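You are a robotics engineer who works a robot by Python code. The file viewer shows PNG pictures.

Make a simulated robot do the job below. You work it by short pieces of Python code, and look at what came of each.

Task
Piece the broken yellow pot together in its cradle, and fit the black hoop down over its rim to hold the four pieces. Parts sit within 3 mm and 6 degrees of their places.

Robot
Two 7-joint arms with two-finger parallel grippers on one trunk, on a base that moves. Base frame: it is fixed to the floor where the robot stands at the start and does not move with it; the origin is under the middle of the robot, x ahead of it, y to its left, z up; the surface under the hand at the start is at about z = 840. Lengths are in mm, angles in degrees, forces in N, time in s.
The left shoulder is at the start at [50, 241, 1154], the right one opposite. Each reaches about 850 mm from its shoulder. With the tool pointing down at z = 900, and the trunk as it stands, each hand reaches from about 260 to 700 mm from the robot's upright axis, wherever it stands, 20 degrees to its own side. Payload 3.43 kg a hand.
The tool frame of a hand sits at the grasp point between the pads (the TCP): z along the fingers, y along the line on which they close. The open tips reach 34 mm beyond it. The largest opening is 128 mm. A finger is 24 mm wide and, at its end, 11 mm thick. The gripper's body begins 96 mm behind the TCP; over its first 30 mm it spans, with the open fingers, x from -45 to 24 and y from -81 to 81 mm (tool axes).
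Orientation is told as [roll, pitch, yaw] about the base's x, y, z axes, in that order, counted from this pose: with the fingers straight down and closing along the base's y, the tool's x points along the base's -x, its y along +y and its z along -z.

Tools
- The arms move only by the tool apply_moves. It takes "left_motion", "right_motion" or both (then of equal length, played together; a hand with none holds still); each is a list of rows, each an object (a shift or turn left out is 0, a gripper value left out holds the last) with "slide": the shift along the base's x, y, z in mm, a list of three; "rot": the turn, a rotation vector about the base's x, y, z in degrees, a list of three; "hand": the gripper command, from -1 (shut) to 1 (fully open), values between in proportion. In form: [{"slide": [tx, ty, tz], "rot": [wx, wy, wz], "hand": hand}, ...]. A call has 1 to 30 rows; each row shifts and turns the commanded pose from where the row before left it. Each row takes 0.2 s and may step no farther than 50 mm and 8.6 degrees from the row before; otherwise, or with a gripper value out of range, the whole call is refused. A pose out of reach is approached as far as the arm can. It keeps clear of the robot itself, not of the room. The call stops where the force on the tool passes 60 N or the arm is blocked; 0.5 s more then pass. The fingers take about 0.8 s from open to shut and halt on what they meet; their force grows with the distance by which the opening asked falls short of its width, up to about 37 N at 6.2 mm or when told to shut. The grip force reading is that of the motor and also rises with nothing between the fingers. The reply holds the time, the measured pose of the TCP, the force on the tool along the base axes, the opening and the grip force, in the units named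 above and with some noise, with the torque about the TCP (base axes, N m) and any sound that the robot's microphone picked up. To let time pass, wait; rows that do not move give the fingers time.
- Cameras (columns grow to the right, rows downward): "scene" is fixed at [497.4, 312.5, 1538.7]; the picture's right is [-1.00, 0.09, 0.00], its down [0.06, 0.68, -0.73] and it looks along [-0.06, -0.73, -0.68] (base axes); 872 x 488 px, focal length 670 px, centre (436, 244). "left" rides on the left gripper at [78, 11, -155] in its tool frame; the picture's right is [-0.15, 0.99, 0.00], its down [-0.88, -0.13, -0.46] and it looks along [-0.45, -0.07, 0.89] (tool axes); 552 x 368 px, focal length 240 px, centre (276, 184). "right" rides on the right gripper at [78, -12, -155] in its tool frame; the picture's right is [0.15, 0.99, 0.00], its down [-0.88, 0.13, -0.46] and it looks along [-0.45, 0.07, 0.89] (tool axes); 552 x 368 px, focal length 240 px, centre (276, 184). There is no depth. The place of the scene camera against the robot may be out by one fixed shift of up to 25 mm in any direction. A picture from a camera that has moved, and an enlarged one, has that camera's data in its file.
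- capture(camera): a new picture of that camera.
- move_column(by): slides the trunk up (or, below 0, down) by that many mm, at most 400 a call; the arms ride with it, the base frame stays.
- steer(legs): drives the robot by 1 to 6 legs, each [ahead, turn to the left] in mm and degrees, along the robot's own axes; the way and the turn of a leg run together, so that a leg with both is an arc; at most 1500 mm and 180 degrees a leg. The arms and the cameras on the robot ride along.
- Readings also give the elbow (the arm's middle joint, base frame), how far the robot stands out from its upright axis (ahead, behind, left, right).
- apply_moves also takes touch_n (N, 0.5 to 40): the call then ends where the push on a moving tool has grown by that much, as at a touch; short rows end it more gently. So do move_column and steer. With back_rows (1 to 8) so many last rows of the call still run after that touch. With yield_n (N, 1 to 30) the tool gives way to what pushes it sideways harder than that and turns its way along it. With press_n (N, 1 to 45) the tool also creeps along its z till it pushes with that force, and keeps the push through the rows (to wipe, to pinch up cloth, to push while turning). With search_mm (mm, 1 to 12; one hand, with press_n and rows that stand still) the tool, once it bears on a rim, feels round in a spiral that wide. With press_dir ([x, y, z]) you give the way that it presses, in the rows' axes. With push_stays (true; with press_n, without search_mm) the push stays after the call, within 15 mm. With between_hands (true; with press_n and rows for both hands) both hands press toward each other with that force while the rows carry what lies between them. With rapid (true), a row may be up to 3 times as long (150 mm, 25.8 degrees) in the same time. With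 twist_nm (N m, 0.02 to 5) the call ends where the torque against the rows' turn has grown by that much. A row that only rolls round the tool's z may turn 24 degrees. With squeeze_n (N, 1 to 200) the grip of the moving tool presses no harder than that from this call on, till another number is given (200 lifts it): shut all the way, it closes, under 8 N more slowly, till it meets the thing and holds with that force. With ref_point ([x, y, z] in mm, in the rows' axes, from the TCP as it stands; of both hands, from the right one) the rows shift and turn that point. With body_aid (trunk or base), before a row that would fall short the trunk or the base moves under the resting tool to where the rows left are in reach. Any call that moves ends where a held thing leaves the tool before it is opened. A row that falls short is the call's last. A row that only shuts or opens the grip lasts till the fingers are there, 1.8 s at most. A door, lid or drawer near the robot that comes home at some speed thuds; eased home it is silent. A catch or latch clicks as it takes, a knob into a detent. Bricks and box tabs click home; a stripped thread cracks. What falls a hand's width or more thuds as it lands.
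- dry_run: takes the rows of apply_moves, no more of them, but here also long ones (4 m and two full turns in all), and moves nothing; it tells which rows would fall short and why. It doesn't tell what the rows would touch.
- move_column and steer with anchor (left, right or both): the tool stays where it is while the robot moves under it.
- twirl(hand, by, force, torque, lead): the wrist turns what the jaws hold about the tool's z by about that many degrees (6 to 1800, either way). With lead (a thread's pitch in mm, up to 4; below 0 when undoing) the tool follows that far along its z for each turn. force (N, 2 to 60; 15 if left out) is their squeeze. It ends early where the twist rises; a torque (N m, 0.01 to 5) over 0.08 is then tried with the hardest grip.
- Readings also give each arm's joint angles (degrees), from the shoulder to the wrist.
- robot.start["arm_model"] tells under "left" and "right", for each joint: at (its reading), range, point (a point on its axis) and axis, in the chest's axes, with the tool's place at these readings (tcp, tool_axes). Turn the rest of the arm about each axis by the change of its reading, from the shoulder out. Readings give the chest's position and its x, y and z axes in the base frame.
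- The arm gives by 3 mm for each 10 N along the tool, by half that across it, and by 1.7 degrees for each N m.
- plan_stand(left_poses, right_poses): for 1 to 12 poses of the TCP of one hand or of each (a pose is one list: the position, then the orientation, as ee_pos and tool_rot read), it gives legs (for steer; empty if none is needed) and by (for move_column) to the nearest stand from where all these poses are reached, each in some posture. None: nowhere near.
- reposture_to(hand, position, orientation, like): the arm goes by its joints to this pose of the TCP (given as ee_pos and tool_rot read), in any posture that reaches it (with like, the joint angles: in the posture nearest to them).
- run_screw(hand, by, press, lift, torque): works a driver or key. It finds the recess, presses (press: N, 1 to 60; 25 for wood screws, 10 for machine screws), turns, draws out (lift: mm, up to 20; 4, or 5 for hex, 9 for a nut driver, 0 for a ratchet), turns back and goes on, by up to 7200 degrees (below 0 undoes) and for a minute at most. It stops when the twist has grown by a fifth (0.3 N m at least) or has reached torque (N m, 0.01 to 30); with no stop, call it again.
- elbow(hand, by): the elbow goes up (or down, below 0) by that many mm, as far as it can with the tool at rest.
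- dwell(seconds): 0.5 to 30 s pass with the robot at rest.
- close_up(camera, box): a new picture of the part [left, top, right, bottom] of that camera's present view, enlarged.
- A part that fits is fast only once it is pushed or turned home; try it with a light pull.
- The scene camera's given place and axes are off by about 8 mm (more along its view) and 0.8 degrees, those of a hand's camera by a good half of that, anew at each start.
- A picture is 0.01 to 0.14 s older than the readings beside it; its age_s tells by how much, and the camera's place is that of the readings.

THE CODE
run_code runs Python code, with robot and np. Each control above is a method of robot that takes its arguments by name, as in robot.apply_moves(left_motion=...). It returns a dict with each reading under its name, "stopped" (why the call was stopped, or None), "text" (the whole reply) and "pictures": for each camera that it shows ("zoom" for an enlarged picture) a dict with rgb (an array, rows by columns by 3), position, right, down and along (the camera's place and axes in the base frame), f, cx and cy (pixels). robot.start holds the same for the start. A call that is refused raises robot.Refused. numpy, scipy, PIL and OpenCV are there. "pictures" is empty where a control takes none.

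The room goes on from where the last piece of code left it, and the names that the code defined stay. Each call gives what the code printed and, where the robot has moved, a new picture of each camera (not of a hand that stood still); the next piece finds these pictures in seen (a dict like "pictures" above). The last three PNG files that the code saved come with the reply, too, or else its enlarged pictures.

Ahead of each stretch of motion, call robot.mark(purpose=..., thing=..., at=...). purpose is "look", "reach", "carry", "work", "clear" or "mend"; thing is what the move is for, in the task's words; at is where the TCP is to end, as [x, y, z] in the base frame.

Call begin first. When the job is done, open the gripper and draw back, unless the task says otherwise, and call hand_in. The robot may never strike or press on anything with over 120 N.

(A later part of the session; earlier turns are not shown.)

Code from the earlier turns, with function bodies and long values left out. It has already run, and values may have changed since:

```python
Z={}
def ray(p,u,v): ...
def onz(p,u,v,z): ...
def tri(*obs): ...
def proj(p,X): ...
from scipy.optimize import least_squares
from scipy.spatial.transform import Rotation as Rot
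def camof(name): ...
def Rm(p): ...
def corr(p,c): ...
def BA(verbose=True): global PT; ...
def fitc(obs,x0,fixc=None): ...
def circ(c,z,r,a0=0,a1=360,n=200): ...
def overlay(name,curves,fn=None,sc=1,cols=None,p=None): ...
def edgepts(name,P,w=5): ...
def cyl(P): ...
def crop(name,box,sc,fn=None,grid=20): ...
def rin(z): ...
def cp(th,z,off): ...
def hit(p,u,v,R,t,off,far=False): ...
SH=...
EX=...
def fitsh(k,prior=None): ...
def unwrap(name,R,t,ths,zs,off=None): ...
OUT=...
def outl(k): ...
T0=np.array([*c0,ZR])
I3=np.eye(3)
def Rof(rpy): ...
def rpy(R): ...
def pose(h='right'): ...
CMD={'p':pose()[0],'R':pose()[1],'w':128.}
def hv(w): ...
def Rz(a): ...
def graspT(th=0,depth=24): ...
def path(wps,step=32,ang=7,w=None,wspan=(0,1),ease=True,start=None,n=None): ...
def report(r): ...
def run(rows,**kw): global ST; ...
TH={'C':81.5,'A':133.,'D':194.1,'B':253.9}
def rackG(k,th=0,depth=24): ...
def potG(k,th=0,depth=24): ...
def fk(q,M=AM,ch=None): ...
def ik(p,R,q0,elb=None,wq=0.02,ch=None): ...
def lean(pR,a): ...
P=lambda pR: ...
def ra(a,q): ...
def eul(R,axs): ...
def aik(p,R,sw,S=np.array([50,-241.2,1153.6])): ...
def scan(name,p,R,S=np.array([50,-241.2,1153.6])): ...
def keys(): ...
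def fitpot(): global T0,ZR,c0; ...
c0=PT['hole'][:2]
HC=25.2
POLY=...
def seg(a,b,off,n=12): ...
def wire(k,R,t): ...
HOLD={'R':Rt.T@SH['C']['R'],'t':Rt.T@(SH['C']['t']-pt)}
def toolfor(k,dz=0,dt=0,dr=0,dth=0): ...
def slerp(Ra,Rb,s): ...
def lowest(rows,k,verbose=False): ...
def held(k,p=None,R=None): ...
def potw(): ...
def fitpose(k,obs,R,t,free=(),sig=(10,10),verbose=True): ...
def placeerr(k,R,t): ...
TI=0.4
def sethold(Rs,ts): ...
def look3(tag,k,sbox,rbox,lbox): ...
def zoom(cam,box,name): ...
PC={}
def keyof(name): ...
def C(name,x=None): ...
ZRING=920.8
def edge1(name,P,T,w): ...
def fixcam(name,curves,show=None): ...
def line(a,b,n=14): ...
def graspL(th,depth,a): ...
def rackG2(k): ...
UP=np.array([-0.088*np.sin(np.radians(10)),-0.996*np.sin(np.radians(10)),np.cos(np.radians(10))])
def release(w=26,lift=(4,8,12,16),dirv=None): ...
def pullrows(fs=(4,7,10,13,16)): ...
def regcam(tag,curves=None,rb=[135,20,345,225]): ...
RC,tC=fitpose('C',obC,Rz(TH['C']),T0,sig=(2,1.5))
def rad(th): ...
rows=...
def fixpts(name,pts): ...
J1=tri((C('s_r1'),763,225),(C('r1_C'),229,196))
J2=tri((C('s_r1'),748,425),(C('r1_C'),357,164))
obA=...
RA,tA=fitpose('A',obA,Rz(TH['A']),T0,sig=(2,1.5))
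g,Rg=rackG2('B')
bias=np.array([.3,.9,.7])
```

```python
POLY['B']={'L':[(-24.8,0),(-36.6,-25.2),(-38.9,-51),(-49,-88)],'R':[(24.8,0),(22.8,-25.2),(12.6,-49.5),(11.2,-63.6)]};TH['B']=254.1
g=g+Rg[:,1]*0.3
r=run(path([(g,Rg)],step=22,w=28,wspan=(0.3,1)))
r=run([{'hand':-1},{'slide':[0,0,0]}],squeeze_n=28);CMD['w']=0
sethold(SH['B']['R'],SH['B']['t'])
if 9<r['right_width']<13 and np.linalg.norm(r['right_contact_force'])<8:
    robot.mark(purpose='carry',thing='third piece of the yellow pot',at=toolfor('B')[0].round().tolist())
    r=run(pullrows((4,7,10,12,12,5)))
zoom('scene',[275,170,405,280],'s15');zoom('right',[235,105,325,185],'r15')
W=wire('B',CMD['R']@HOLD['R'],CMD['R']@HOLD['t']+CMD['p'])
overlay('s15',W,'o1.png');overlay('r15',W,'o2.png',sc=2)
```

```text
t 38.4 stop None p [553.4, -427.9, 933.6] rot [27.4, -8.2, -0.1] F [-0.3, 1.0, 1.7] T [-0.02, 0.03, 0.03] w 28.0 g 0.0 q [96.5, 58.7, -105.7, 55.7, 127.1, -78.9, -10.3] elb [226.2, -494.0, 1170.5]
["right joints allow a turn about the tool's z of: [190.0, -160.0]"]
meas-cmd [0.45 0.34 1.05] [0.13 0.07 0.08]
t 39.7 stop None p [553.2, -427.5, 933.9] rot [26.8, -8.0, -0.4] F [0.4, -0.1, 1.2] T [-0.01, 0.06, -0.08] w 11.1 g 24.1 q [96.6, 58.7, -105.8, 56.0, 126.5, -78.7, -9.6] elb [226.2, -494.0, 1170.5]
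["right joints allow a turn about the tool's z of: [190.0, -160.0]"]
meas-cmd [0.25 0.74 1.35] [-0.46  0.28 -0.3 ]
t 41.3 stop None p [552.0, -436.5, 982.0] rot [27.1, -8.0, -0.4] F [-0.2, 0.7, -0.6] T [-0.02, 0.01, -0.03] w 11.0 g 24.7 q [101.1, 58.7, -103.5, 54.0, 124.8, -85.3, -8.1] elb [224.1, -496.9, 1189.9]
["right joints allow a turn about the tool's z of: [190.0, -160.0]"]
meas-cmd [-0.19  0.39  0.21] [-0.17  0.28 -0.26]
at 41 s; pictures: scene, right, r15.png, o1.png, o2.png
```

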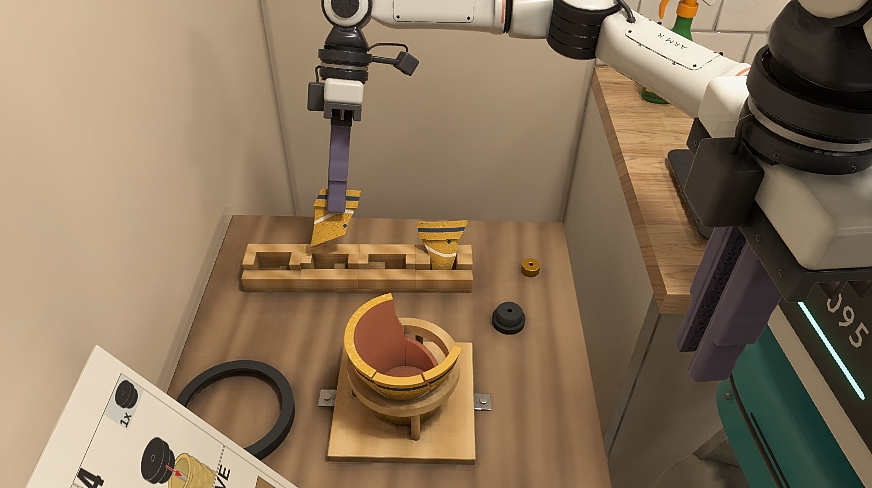

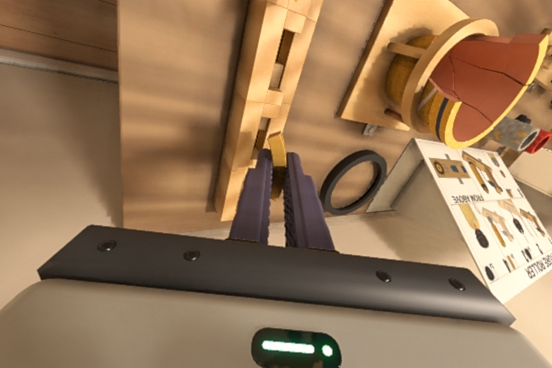

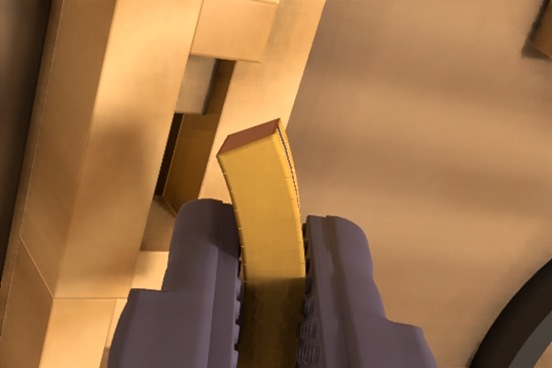

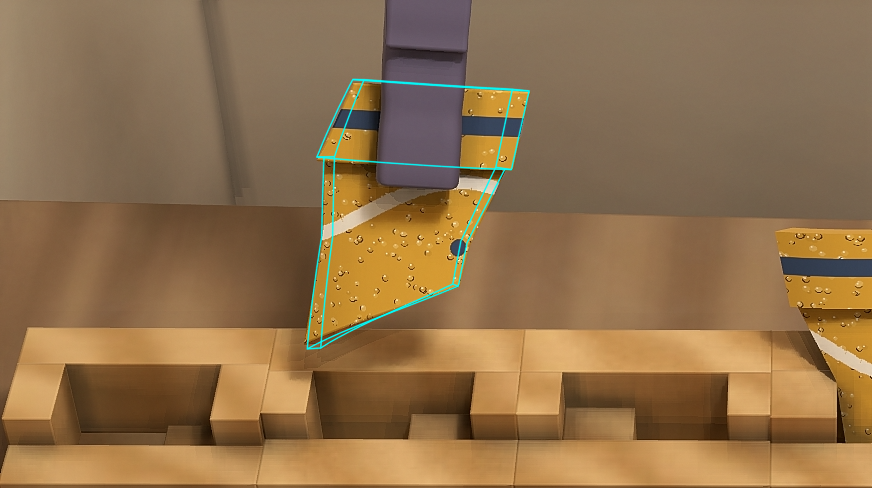

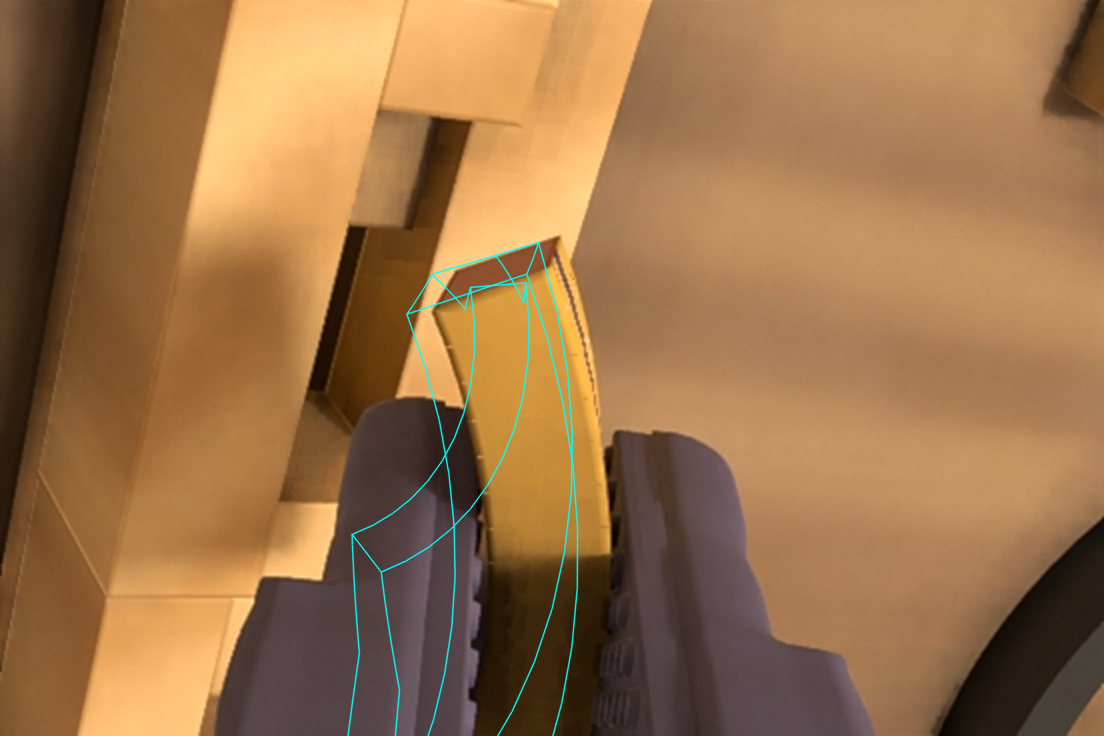

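```python
from scipy.spatial import cKDTree
def surf(L,Rr,offs=(0,6,10),dz=2.5):
    P=[];zl=[z for _,z in L][::-1];zr=[z for _,z in Rr][::-1]
    for z in np.arange(0,min(zl[0],zr[0])-.01,-dz):
        a=np.interp(z,zl,[t for t,_ in L][::-1]);b=np.interp(z,zr,[t for t,_ in Rr][::-1])
        if z<zl[0]: a=np.interp(z,[zr[0],zl[0]],[Rr[-1][0],L[-1][0]])
        if z<zr[0]: b=np.interp(z,[zl[0],zr[0]],[L[-1][0],Rr[-1][0]])
        for o in offs:
            if o>6 and z<-HC: continue
            P.append(cp(np.linspace(a,b,max(int((b-a)/2.5),2)),z,o))
    return np.vstack(P)
STUMP=surf([(-80.6,0),(-82.5,-25),(-92.5,-49.5),(-94.4,-63.6)],[(56.1,0),(63.4,-25.2),(65.3,-49),(76,-65)])+T0
RING=np.vstack([circ(c0,z,r,n=160) for z,r in [(ZRING,54.3),(ZRING,60),(ZRING,66.2),(ZRING-6,53.3),(ZRING-12,52.3)]])
def shardpts(k,R,t): return surf(POLY[k]['L'],POLY[k]['R'])@R.T+t
ENV={'stump':STUMP,'ring':RING,'C':shardpts('C',RC,tC),'A':shardpts('A',RA,tA),'Drack':shardpts('D',SH['D']['R'],SH['D']['t'])}
def clear(rows,k,start=None):
    p,R=start or (CMD['p'].copy(),CMD['R'].copy());T={n:cKDTree(v) for n,v in ENV.items()};S=surf(POLY[k]['L'],POLY[k]['R'])
    for row in rows:
        p=p+row['slide'];R=Rot.from_rotvec(np.radians(row['rot'])).as_matrix()@R
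        W=S@(R@HOLD['R']).T+R@HOLD['t']+p
        print(p.round(),rpy(R).round(),'low',W[:,2].min().round(),{n:round(t.query(W)[0].min(),1) for n,t in T.items()})
def swtw(Ra,Rb,s,s2=None,sign=None):
    za,zb=Ra[:,2],Rb[:,2];ax=np.cross(za,zb);ang=np.arctan2(np.linalg.norm(ax),za@zb);ax/=np.linalg.norm(ax)
    M=(Rot.from_rotvec(ax*ang).as_matrix()@Ra).T@Rb;tw=np.arctan2(M[1,0],M[0,0])
    return Rot.from_rotvec(ax*ang*(s if s2 is None else s2)).as_matrix()@Ra@Rz(np.degrees(tw)*s)
HOLD['t']=HOLD['t']+[0,1.0,0]
hp,hR=toolfor('B',22,-2.5,0);Rg=CMD['R'];print(hp,rpy(hR))
wps=[(np.array([535,-415,1012.]),swtw(Rg,hR,.2)),(np.array([505,-370,1036.]),swtw(Rg,hR,.45)),(np.array([475,-315,1048.]),swtw(Rg,hR,.7)),(np.array([454,-258,1046.]),swtw(Rg,hR,.92)),(hp+[-3,0,28],hR),(hp,hR)]
rows=path(wps,step=22,ang=8.2);print(len(rows),max(np.linalg.norm(x['rot']) for x in rows));clear(rows,'B')
print(robot.dry_run(right_motion=rows)['text'])
```

```text
[ 455.22 -233.41  994.24] [ -9.56  -0.   160.1 ]
23 8.019520870974773
[ 551. -435.  985.] [27. -9.  2.] low 899.0 {'stump': np.float64(176.3), 'ring': np.float64(170.2), 'C': np.float64(273.3), 'A': np.float64(257.6), 'Drack': np.float64(88.3)}
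[ 548. -432.  991.] [ 25. -12.   8.] low 906.0 {'stump': np.float64(172.2), 'ring': np.float64(166.9), 'C': np.float64(269.7), 'A': np.float64(255.4), 'Drack': np.float64(87.8)}
[ 544. -427.  999.] [ 22. -14.  16.] low 915.0 {'stump': np.float64(165.4), 'ring': np.float64(161.4), 'C': np.float64(263.5), 'A': np.float64(251.1), 'Drack': np.float64(87.6)}
[ 539. -421. 1006.] [ 19. -17.  24.] low 924.0 {'stump': np.float64(157.3), 'ring': np.float64(154.6), 'C': np.float64(256.1), 'A': np.float64(245.4), 'Drack': np.float64(87.9)}
[ 534. -414. 1013.] [ 16. -19.  32.] low 931.0 {'stump': np.float64(147.9), 'ring': np.float64(146.5), 'C': np.float64(247.2), 'A': np.float64(238.1), 'Drack': np.float64(88.6)}
[ 529. -407. 1018.] [ 13. -20.  40.] low 937.0 {'stump': np.float64(136.4), 'ring': np.float64(136.1), 'C': np.float64(236.1), 'A': np.float64(228.5), 'Drack': np.float64(89.4)}
[ 523. -398. 1024.] [ 10. -21.  49.] low 943.0 {'stump': np.float64(123.2), 'ring': np.float64(124.2), 'C': np.float64(223.3), 'A': np.float64(217.1), 'Drack': np.float64(90.8)}
[ 517. -388. 1029.] [  6. -21.  57.] low 949.0 {'stump': np.float64(108.9), 'ring': np.float64(111.3), 'C': np.float64(209.4), 'A': np.float64(204.3), 'Drack': np.float64(92.1)}
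[ 510. -379. 1033.] [  3. -20.  66.] low 953.0 {'stump': np.float64(93.8), 'ring': np.float64(98.5), 'C': np.float64(195.6), 'A': np.float64(190.7), 'Drack': np.float64(94.2)}
[ 504. -369. 1036.] [ -0. -20.  74.] low 956.0 {'stump': np.float64(78.9), 'ring': np.float64(86.4), 'C': np.float64(182.5), 'A': np.float64(176.6), 'Drack': np.float64(97.5)}
[ 498. -358. 1040.] [ -3. -19.  83.] low 959.0 {'stump': np.float64(64.0), 'ring': np.float64(74.8), 'C': np.float64(169.8), 'A': np.float64(162.1), 'Drack': np.float64(101.7)}
[ 492. -347. 1043.] [ -5. -17.  91.] low 962.0 {'stump': np.float64(49.6), 'ring': np.float64(64.8), 'C': np.float64(157.9), 'A': np.float64(147.7), 'Drack': np.float64(107.0)}
[ 485. -336. 1046.] [ -7. -15.  99.] low 964.0 {'stump': np.float64(36.0), 'ring': np.float64(56.7), 'C': np.float64(147.0), 'A': np.float64(133.7), 'Drack': np.float64(113.2)}
[ 480. -325. 1047.] [ -9. -13. 107.] low 965.0 {'stump': np.float64(23.9), 'ring': np.float64(50.4), 'C': np.float64(137.3), 'A': np.float64(120.1), 'Drack': np.float64(120.2)}
[ 474. -313. 1048.] [-10. -11. 115.] low 964.0 {'stump': np.float64(16.4), 'ring': np.float64(45.5), 'C': np.float64(128.6), 'A': np.float64(106.6), 'Drack': np.float64(127.8)}
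[ 468. -301. 1048.] [-11.  -9. 123.] low 963.0 {'stump': np.float64(16.3), 'ring': np.float64(42.0), 'C': np.float64(117.1), 'A': np.float64(92.9), 'Drack': np.float64(136.0)}
[ 463. -288. 1048.] [-11.  -7. 131.] low 961.0 {'stump': np.float64(24.8), 'ring': np.float64(40.3), 'C': np.float64(106.4), 'A': np.float64(79.8), 'Drack': np.float64(145.1)}
[ 458. -275. 1047.] [-11.  -5. 138.] low 959.0 {'stump': np.float64(28.1), 'ring': np.float64(38.4), 'C': np.float64(96.0), 'A': np.float64(67.6), 'Drack': np.float64(155.3)}
[ 454. -261. 1046.] [-11.  -3. 146.] low 957.0 {'stump': np.float64(22.1), 'ring': np.float64(36.3), 'C': np.float64(85.8), 'A': np.float64(56.3), 'Drack': np.float64(166.5)}
[ 453. -243. 1037.] [-10.  -1. 154.] low 947.0 {'stump': np.float64(17.5), 'ring': np.float64(26.3), 'C': np.float64(71.0), 'A': np.float64(38.4), 'Drack': np.float64(178.9)}
[ 452. -233. 1018.] [-10.  -0. 160.] low 927.0 {'stump': np.float64(15.0), 'ring': np.float64(6.8), 'C': np.float64(61.6), 'A': np.float64(24.1), 'Drack': np.float64(181.9)}
[ 454. -233. 1003.] [-10.  -0. 160.] low 911.0 {'stump': np.float64(7.4), 'ring': np.float64(3.0), 'C': np.float64(56.0), 'A': np.float64(21.7), 'Drack': np.float64(176.3)}
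[ 455. -233.  994.] [-10.  -0. 160.] low 903.0 {'stump': np.float64(4.6), 'ring': np.float64(2.8), 'C': np.float64(53.1), 'A': np.float64(21.1), 'Drack': np.float64(173.4)}
every row is in reach
at 41 s; pictures: scene
```

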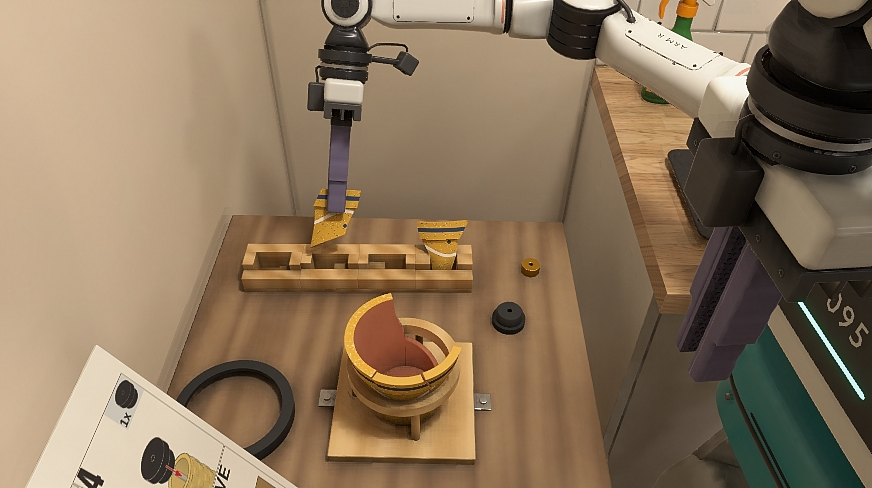

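```python
hp,hR=toolfor('B',24,0,-1.5,-2.5);h2=toolfor('B',54,0,-4,-5)
wps=[(np.array([535,-415,1014.]),swtw(Rg,h2[1],.2)),(np.array([505,-370,1040.]),swtw(Rg,h2[1],.45)),(np.array([473,-315,1054.]),swtw(Rg,h2[1],.7)),(np.array([455,-255,1052.]),swtw(Rg,h2[1],.92)),h2,(hp,hR)]
rows=path(wps,step=20,ang=8.2);print(len(rows),max(np.linalg.norm(x['rot']) for x in rows))
import io,contextlib
b=io.StringIO()
with contextlib.redirect_stdout(b): clear(rows,'B')
print('\n'.join(b.getvalue().replace('np.float64','').split('\n')[-12:]))
d=robot.dry_run(right_motion=rows)['text'];print(d)
assert 'every row' in d
r=run(rows)
look3('16','B',[345,265,485,375],[200,75,335,185],[140,165,225,245])
```

```text
23 8.016331642341152
[ 481. -332. 1052.] [ -7. -15.  99.] low 970.0 {'stump': (32.4), 'ring': (59.5), 'C': (144.3), 'A': (131.9), 'Drack': (116.9)}
[ 475. -320. 1054.] [ -9. -13. 107.] low 970.0 {'stump': (20.7), 'ring': (54.2), 'C': (134.5), 'A': (117.9), 'Drack': (124.3)}
[ 470. -307. 1054.] [-10. -11. 115.] low 969.0 {'stump': (13.7), 'ring': (49.6), 'C': (124.9), 'A': (103.6), 'Drack': (132.7)}
[ 464. -294. 1054.] [-11.  -8. 123.] low 968.0 {'stump': (18.4), 'ring': (47.2), 'C': (111.9), 'A': (88.7), 'Drack': (142.4)}
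[ 460. -279. 1053.] [-11.  -6. 130.] low 966.0 {'stump': (26.9), 'ring': (45.4), 'C': (99.8), 'A': (73.9), 'Drack': (153.4)}
[ 456. -264. 1053.] [-11.  -4. 138.] low 964.0 {'stump': (25.9), 'ring': (43.6), 'C': (88.2), 'A': (60.5), 'Drack': (165.3)}
[ 455. -250. 1050.] [-11.  -2. 145.] low 961.0 {'stump': (22.0), 'ring': (40.6), 'C': (76.3), 'A': (47.9), 'Drack': (177.4)}
[ 454. -232. 1036.] [-10.  -1. 152.] low 945.0 {'stump': (17.0), 'ring': (26.6), 'C': (60.1), 'A': (29.8), 'Drack': (187.5)}
[ 454. -229. 1019.] [-10.   0. 156.] low 927.0 {'stump': (13.9), 'ring': (11.4), 'C': (54.9), 'A': (20.6), 'Drack': (186.5)}
[ 455. -230. 1004.] [-10.   0. 157.] low 912.0 {'stump': (7.1), 'ring': (7.6), 'C': (51.8), 'A': (19.3), 'Drack': (179.9)}
[ 456. -232.  996.] [-10.   0. 158.] low 905.0 {'stump': (4.4), 'ring': (5.8), 'C': (51.2), 'A': (20.0), 'Drack': (175.5)}

every row is in reach
t 46.4 stop None p [454.4, -230.8, 994.1] rot [-9.8, -0.1, 157.6] F [-0.5, 1.0, -1.7] T [0.0, -0.02, 0.03] w 11.0 g 24.3 q [105.7, 56.1, -96.7, 106.8, 103.0, -84.2, -107.0] elb [232.3, -486.8, 1205.1]
["right joints allow a turn about the tool's z of: [280.0, -60.0]"]
meas-cmd [-1.24  1.11 -2.14] [ 0.26  0.   -0.  ]
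at 46 s; pictures: scene, right, o1.png, o2.png, o3.png
```

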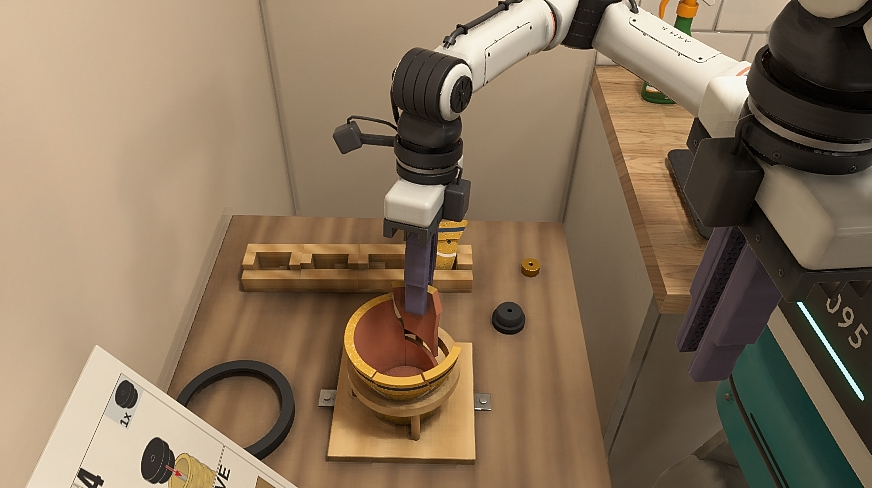

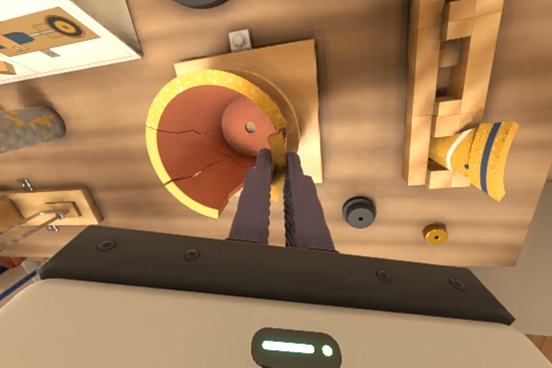

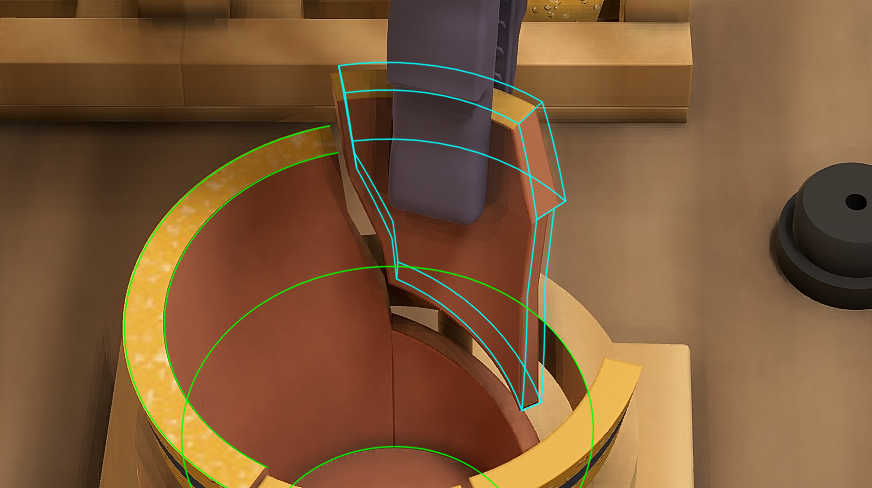

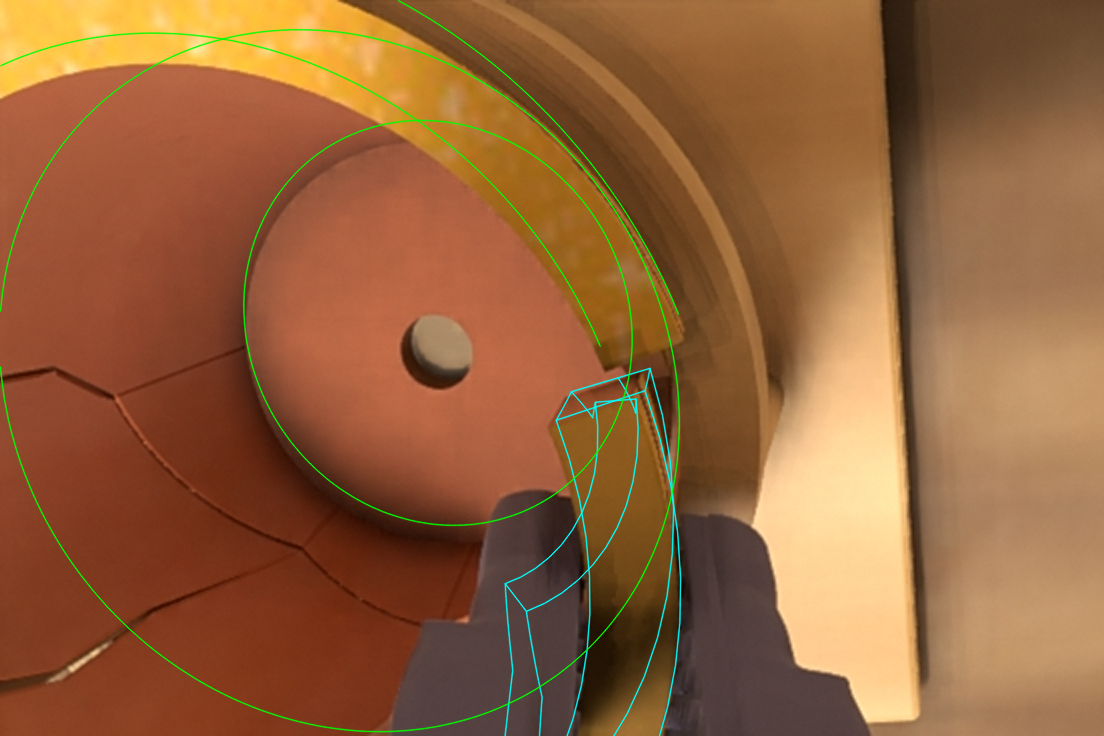

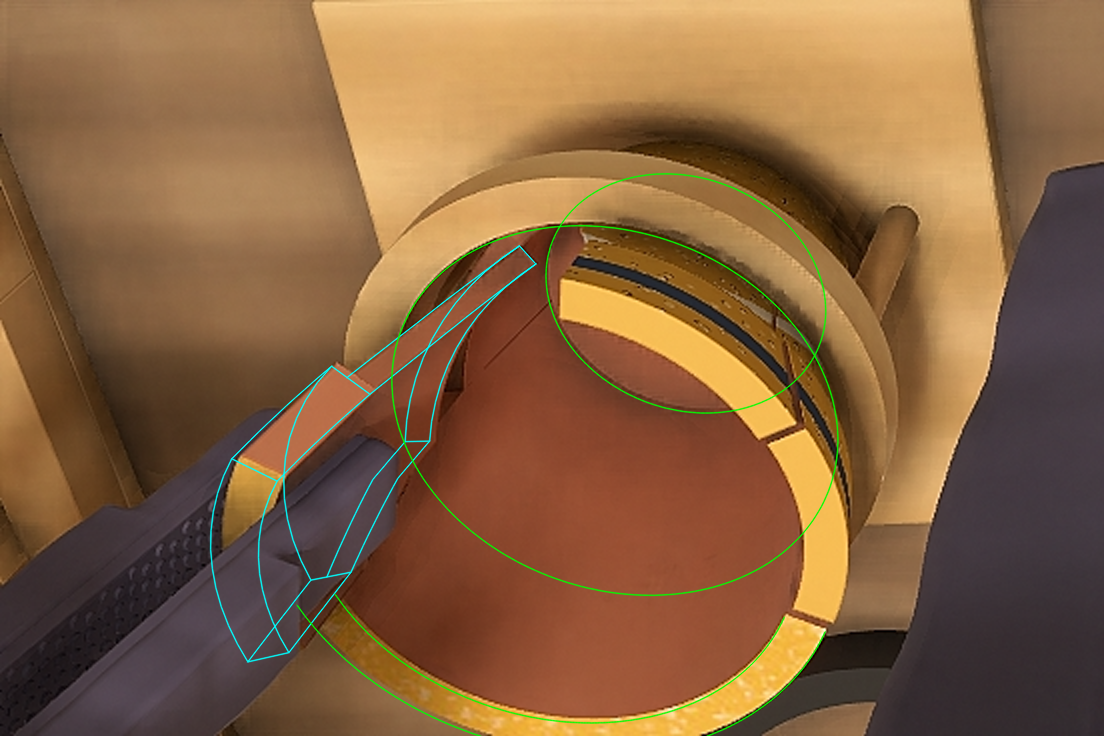

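```python
LFIX={k:C('l11p')[k] for k in ('position','right','down','along')}
_C=C
def C(name,x=None):
    if camof(name)=='left' and x is None and Z[name]['position'][1]>20:
        q=dict(Z[name]);q.update(LFIX);return q
    return _C(name,x)
overlay('l16',potw(),'o4.png',sc=2)
crop('s16',(300,40,620,430),2.2,'o1.png');crop('l16',(90,100,300,340),3.5,'o3.png')
overlay('l16',potw(),'o2.png',sc=2)
```

```text
at 46 s; pictures: o1.png, o3.png, o2.png
```

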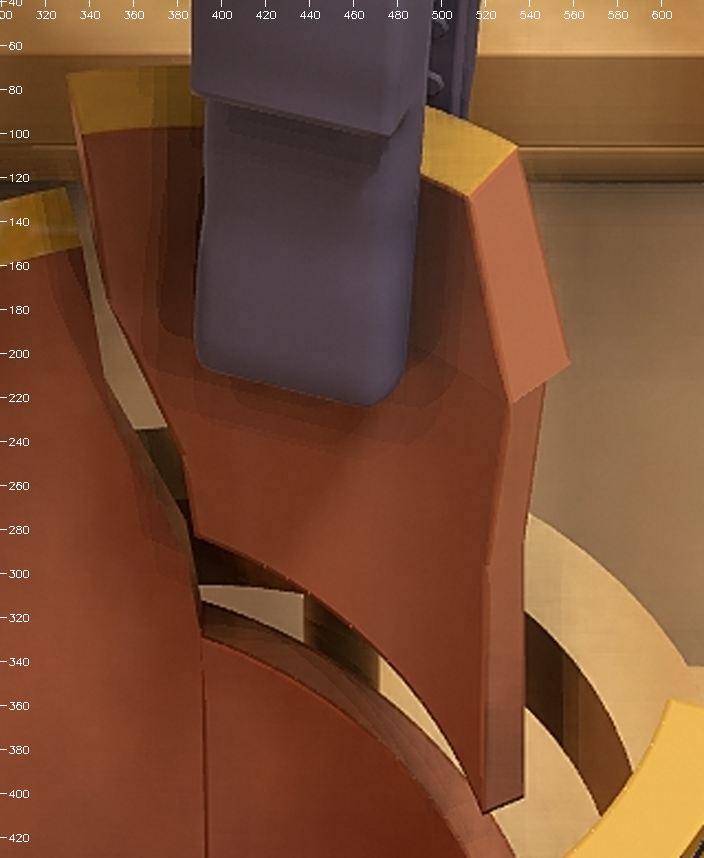

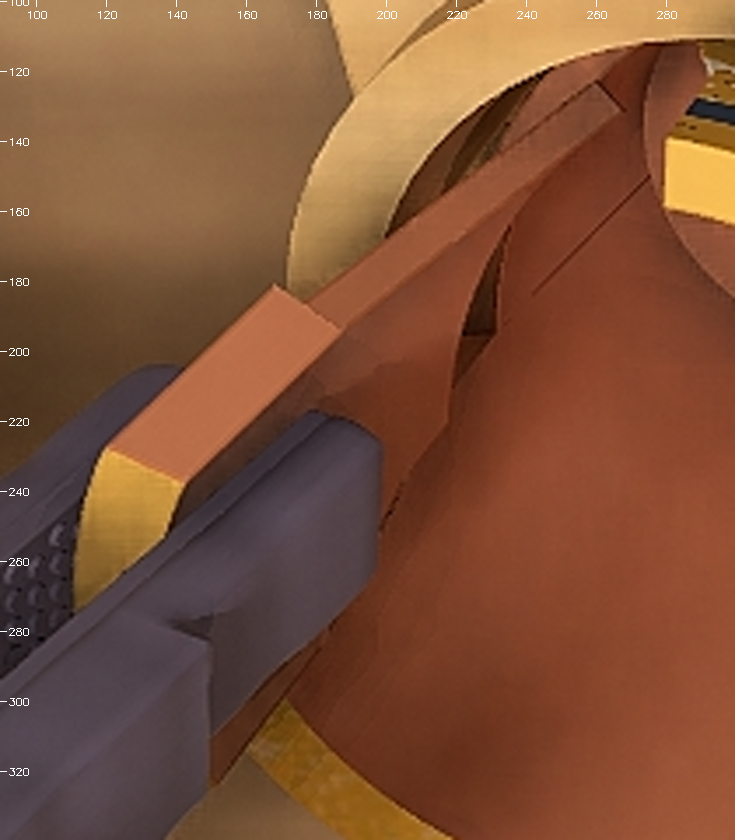

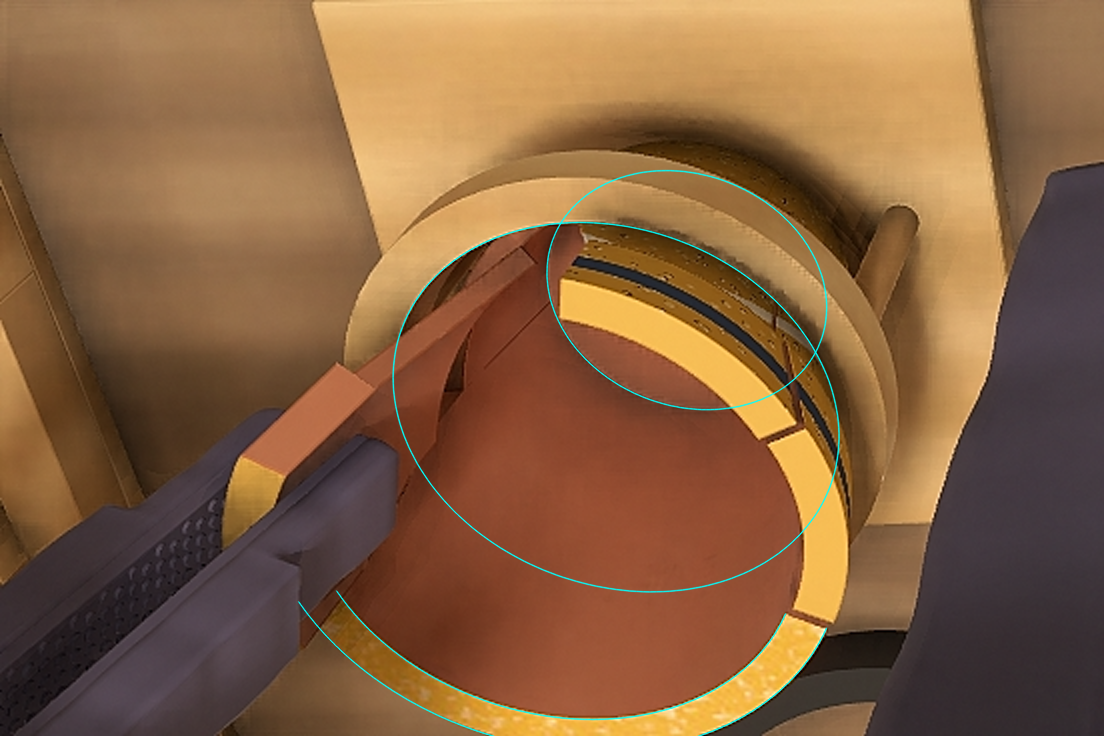

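```python
ob=[('s16',329,73,'R',0,10),('s16',335,100,'R',0,TI),('s16',534,106,'L',0,10),('s16',512,128,'L',0,TI),('s16',559,204,'L',1,10),('s16',531,223,'L',1,TI),('s16',518,409,'L',3,TI),('s16',537,402,'L',3,6),('s16',388,283,'R',3,TI),('s16',347,175,'R',1,TI),
('l16',120,228,'L',0,10),('l16',141,238,'L',0,TI),('l16',168,181,'L',1,10),('l16',187,193,'L',1,TI),('l16',260,123,'L',3,6),('l16',267.5,131,'L',3,TI),('l16',217.5,221,'R',3,TI)]
Rs,ts=fitpose('B',ob,CMD['R']@HOLD['R'],CMD['R']@HOLD['t']+CMD['p'],free=[('L',3),('R',3)]);placeerr('B',Rs,ts);print(POLY['B'])
print('base corner',hit(C('s16'),391,329,I3,T0,0,True))
```

```text
d [ 2.4   0.24 -2.11 -0.34 -0.66  2.05 -1.    2.33 -0.15  0.57] res mm [[0.0, 0.2], [0.3, 0.0], [0.0, 0.1], [0.1, 0.1], [-0.3, 0.2], [0.0, 0.0], [0.1, 0.1], [-0.2, -0.1], [-0.1, -0.2], [0.2, 0.0], [-0.3, -0.0], [0.1, 0.0], [-0.0, 0.3], [-0.2, 0.7], [-0.1, -0.2], [0.1, 0.1], [0.1, -0.2]]
rot err (radial,tang,z) [ 0.73 -0.13 -0.45]
   mid r,t,z [-2.4   0.12 21.89]
   L0 r,t,z [-2.27 -1.49 21.57]
   L3 r,t,z [-2.32 -1.39 21.41]
   R0 r,t,z [-2.26  0.6  22.2 ]
   R3 r,t,z [-2.14  0.87 21.99]
{'L': [(-24.8, 0), (-36.6, -25.2), (-38.9, -51), (np.float64(-49.99642537537357), np.float64(-85.67192342660537))], 'R': [(24.8, 0), (22.8, -25.2), (12.6, -49.5), (np.float64(11.053676979424065), np.float64(-63.02988690661596))]}
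base corner [-94.34 -63.34]
at 46 s; pictures: none, as the robot has not moved
```

```python
sethold(Rs,ts)
a=toolfor('B',12,0,-.5,-1);b=toolfor('B',4,0,.1,-.5);c=toolfor('B',-2.5,0,.3,-.1)
rows=path([a,b],n=4,ease=False)+path([c],n=5,ease=False,start=b)
print('goal',toolfor('B')[0])
r=run(rows,touch_n=4)
zoom('scene',[345,265,485,375],'s17');zoom('left',[140,165,225,245],'l17');zoom('right',[200,75,335,185],'r17')
crop('s17',(300,90,640,480),2.2,'o1.png');crop('l17',(120,90,330,330),3.5,'o3.png');crop('r17',(200,100,420,368),3,'o2.png')
```

```text
goal [ 455.46 -234.51  974.42]
t 49.0 stop stopped in row 9 (right hand): the force on the tool changed by as much as was asked; the commanded pose now lies on the row's line, as far along as the tool got p [453.6, -233.9, 974.5] rot [-9.6, -0.4, 157.9] F [-0.5, 0.5, 1.0] T [0.07, 0.0, 0.02] w 11.0 g 24.7 q [105.4, 56.3, -99.8, 106.8, 102.5, -81.5, -108.3] elb [230.8, -486.7, 1201.5]
["right joints allow a turn about the tool's z of: [280.0, -60.0]", "stopped in row 9 (right hand): the force on the tool changed by as much as was asked; the commanded pose now lies on the row's line, as far along as the tool got"]
meas-cmd [-1.65  0.86  2.58] [-0.14 -0.31 -0.05]
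at 49 s; pictures: scene, right, o1.png, o3.png, o2.png
```

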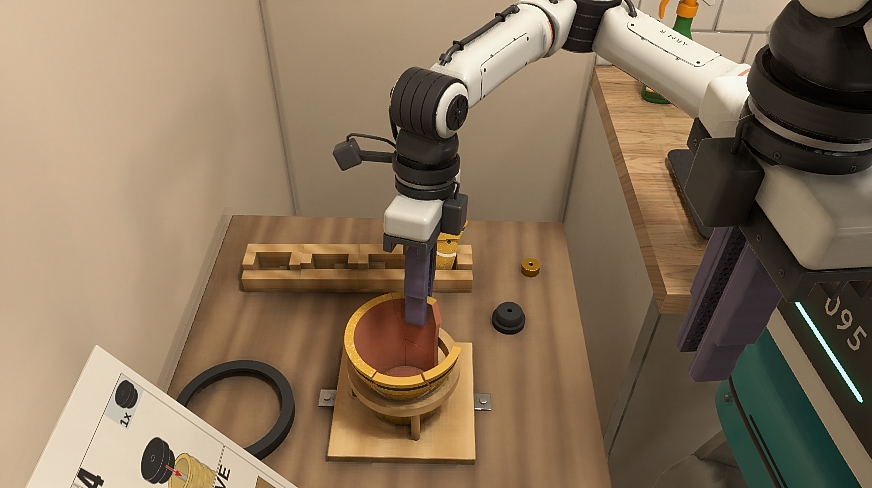

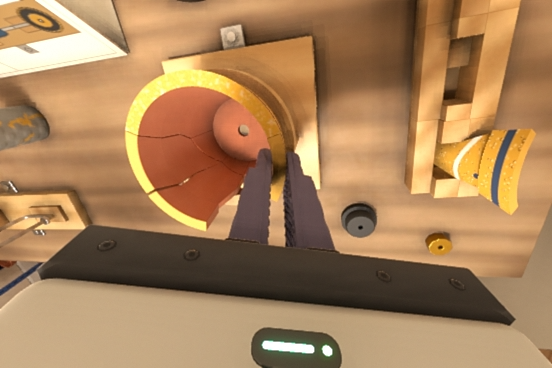

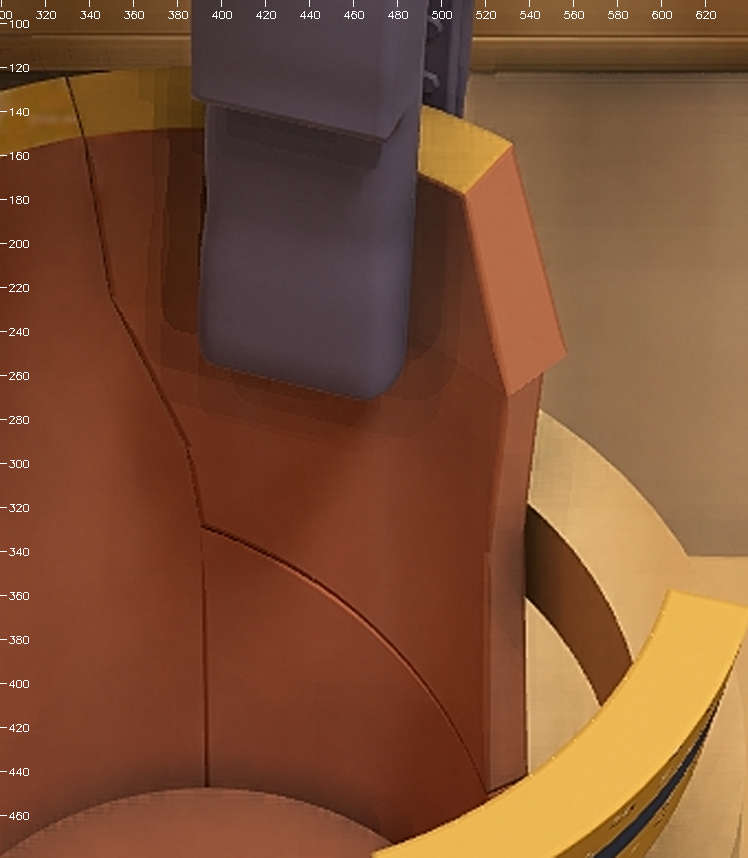

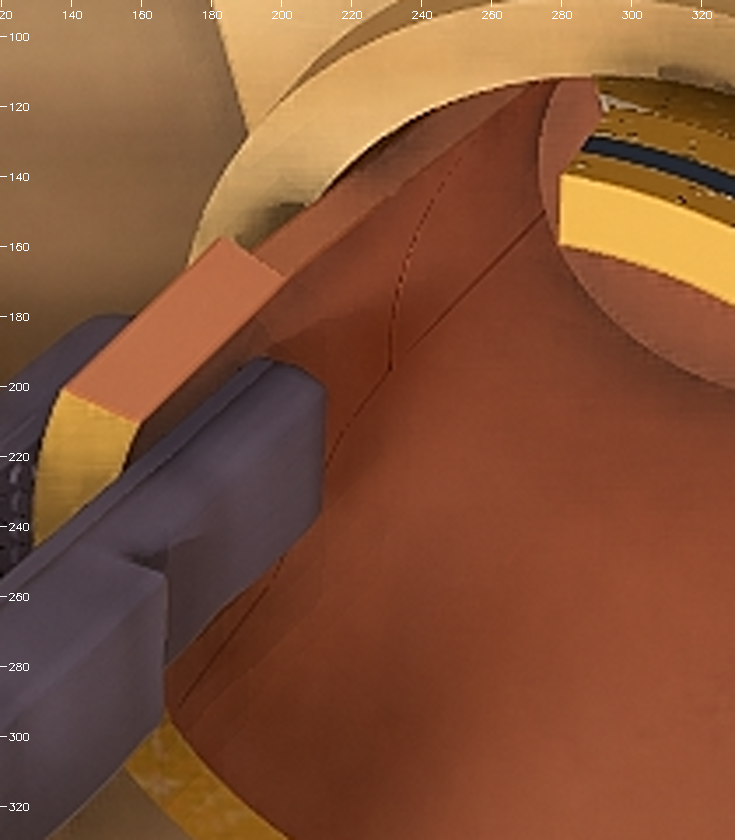

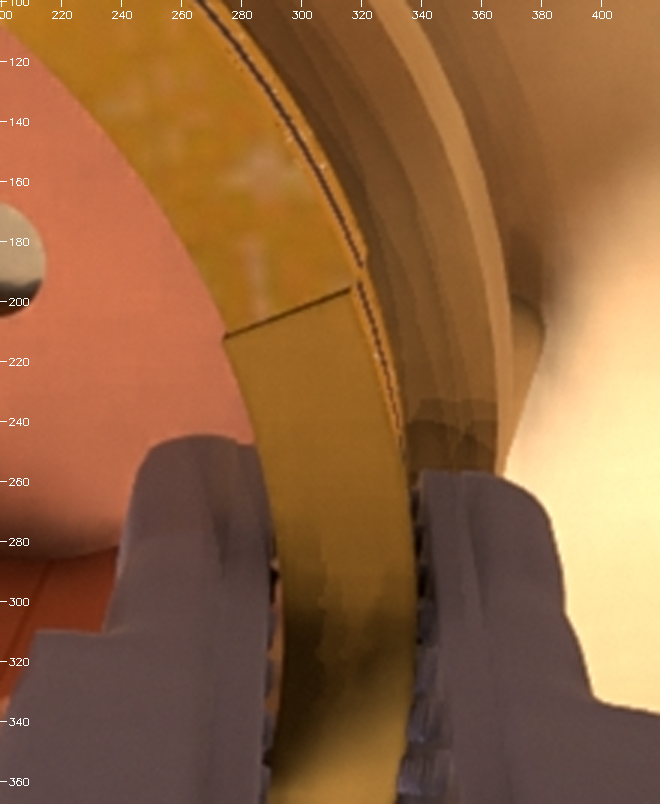

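```python
robot.mark(purpose='clear',thing='third piece of the yellow pot',at=(CMD['p']-CMD['R'][:,2]*50).round().tolist())
r=release(26,(4,9,16,19))
zoom('scene',[385,205,515,290],'s18r');zoom('right',[405,105,535,215],'r18D')
d=np.abs(robot.close_up(camera='scene',box=[350,205,480,290])['pictures']['zoom']['rgb'].astype(int)-Z['s_r2']['rgb']).clip(0,255).astype(np.uint8)
g,Rg=rackG2('D');pre=g-Rg[:,2]*55;Rc=CMD['R'];p0=CMD['p']
wps=[(p0+(pre-p0)*s+[0,0,dz],swtw(Rc,Rg,s)) for s,dz in [(.25,14),(.5,20),(.75,15)]]+[(pre,Rg)]
rows=path(wps,w=38,wspan=(.3,.7),step=36,ang=8.2)
d=robot.dry_run(right_motion=rows+path([(g,Rg),(g+UP*50,Rg)],start=(pre,Rg),n=6))['text'];print(g,rpy(Rg),len(rows),d)
assert 'every row' in d
robot.mark(purpose='reach',thing='fourth piece of the yellow pot',at=g.round().tolist())
r=run(rows)
zoom('right',[225,95,335,215],'r19');zoom('scene',[335,285,475,405],'s19');zoom('left',[140,165,225,255],'l19')
overlay('r19',wire('D',SH['D']['R'],SH['D']['t']),'o1.png',sc=2);crop('s19',(150,0,720,488),1.8,'o2.png')
crop('l19',(100,80,420,368),3,'o3.png')
```

```text
t 50.9 stop None p [452.9, -242.7, 1020.5] rot [-9.7, -0.4, 157.8] F [-0.5, 0.1, 0.1] T [0.02, 0.03, 0.01] w 25.5 g 0.1 q [109.2, 56.8, -96.1, 104.9, 106.4, -88.0, -109.4] elb [224.9, -488.9, 1212.6]
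["right joints allow a turn about the tool's z of: [290.0, -60.0]"]
meas-cmd [ 2.01 -1.26 -1.33] [ 0.09 -0.04 -0.1 ]
[ 410.76 -413.44  931.72] [23.91  2.17 -6.65] 23 every row is in reach
t 55.8 stop None p [411.1, -437.9, 981.5] rot [23.6, 2.1, -6.7] F [0.4, 0.8, -0.4] T [0.0, -0.03, 0.02] w 37.6 g 0.0 q [110.3, 82.3, -105.6, 88.8, 116.2, -91.0, 14.7] elb [110.2, -547.1, 1173.1]
["right joints allow a turn about the tool's z of: [150.0, -180.0]"]
meas-cmd [ 1.02 -2.1  -0.47] [-0.31 -0.04 -0.04]
at 56 s; pictures: scene, right, o1.png, o2.png, o3.png
```

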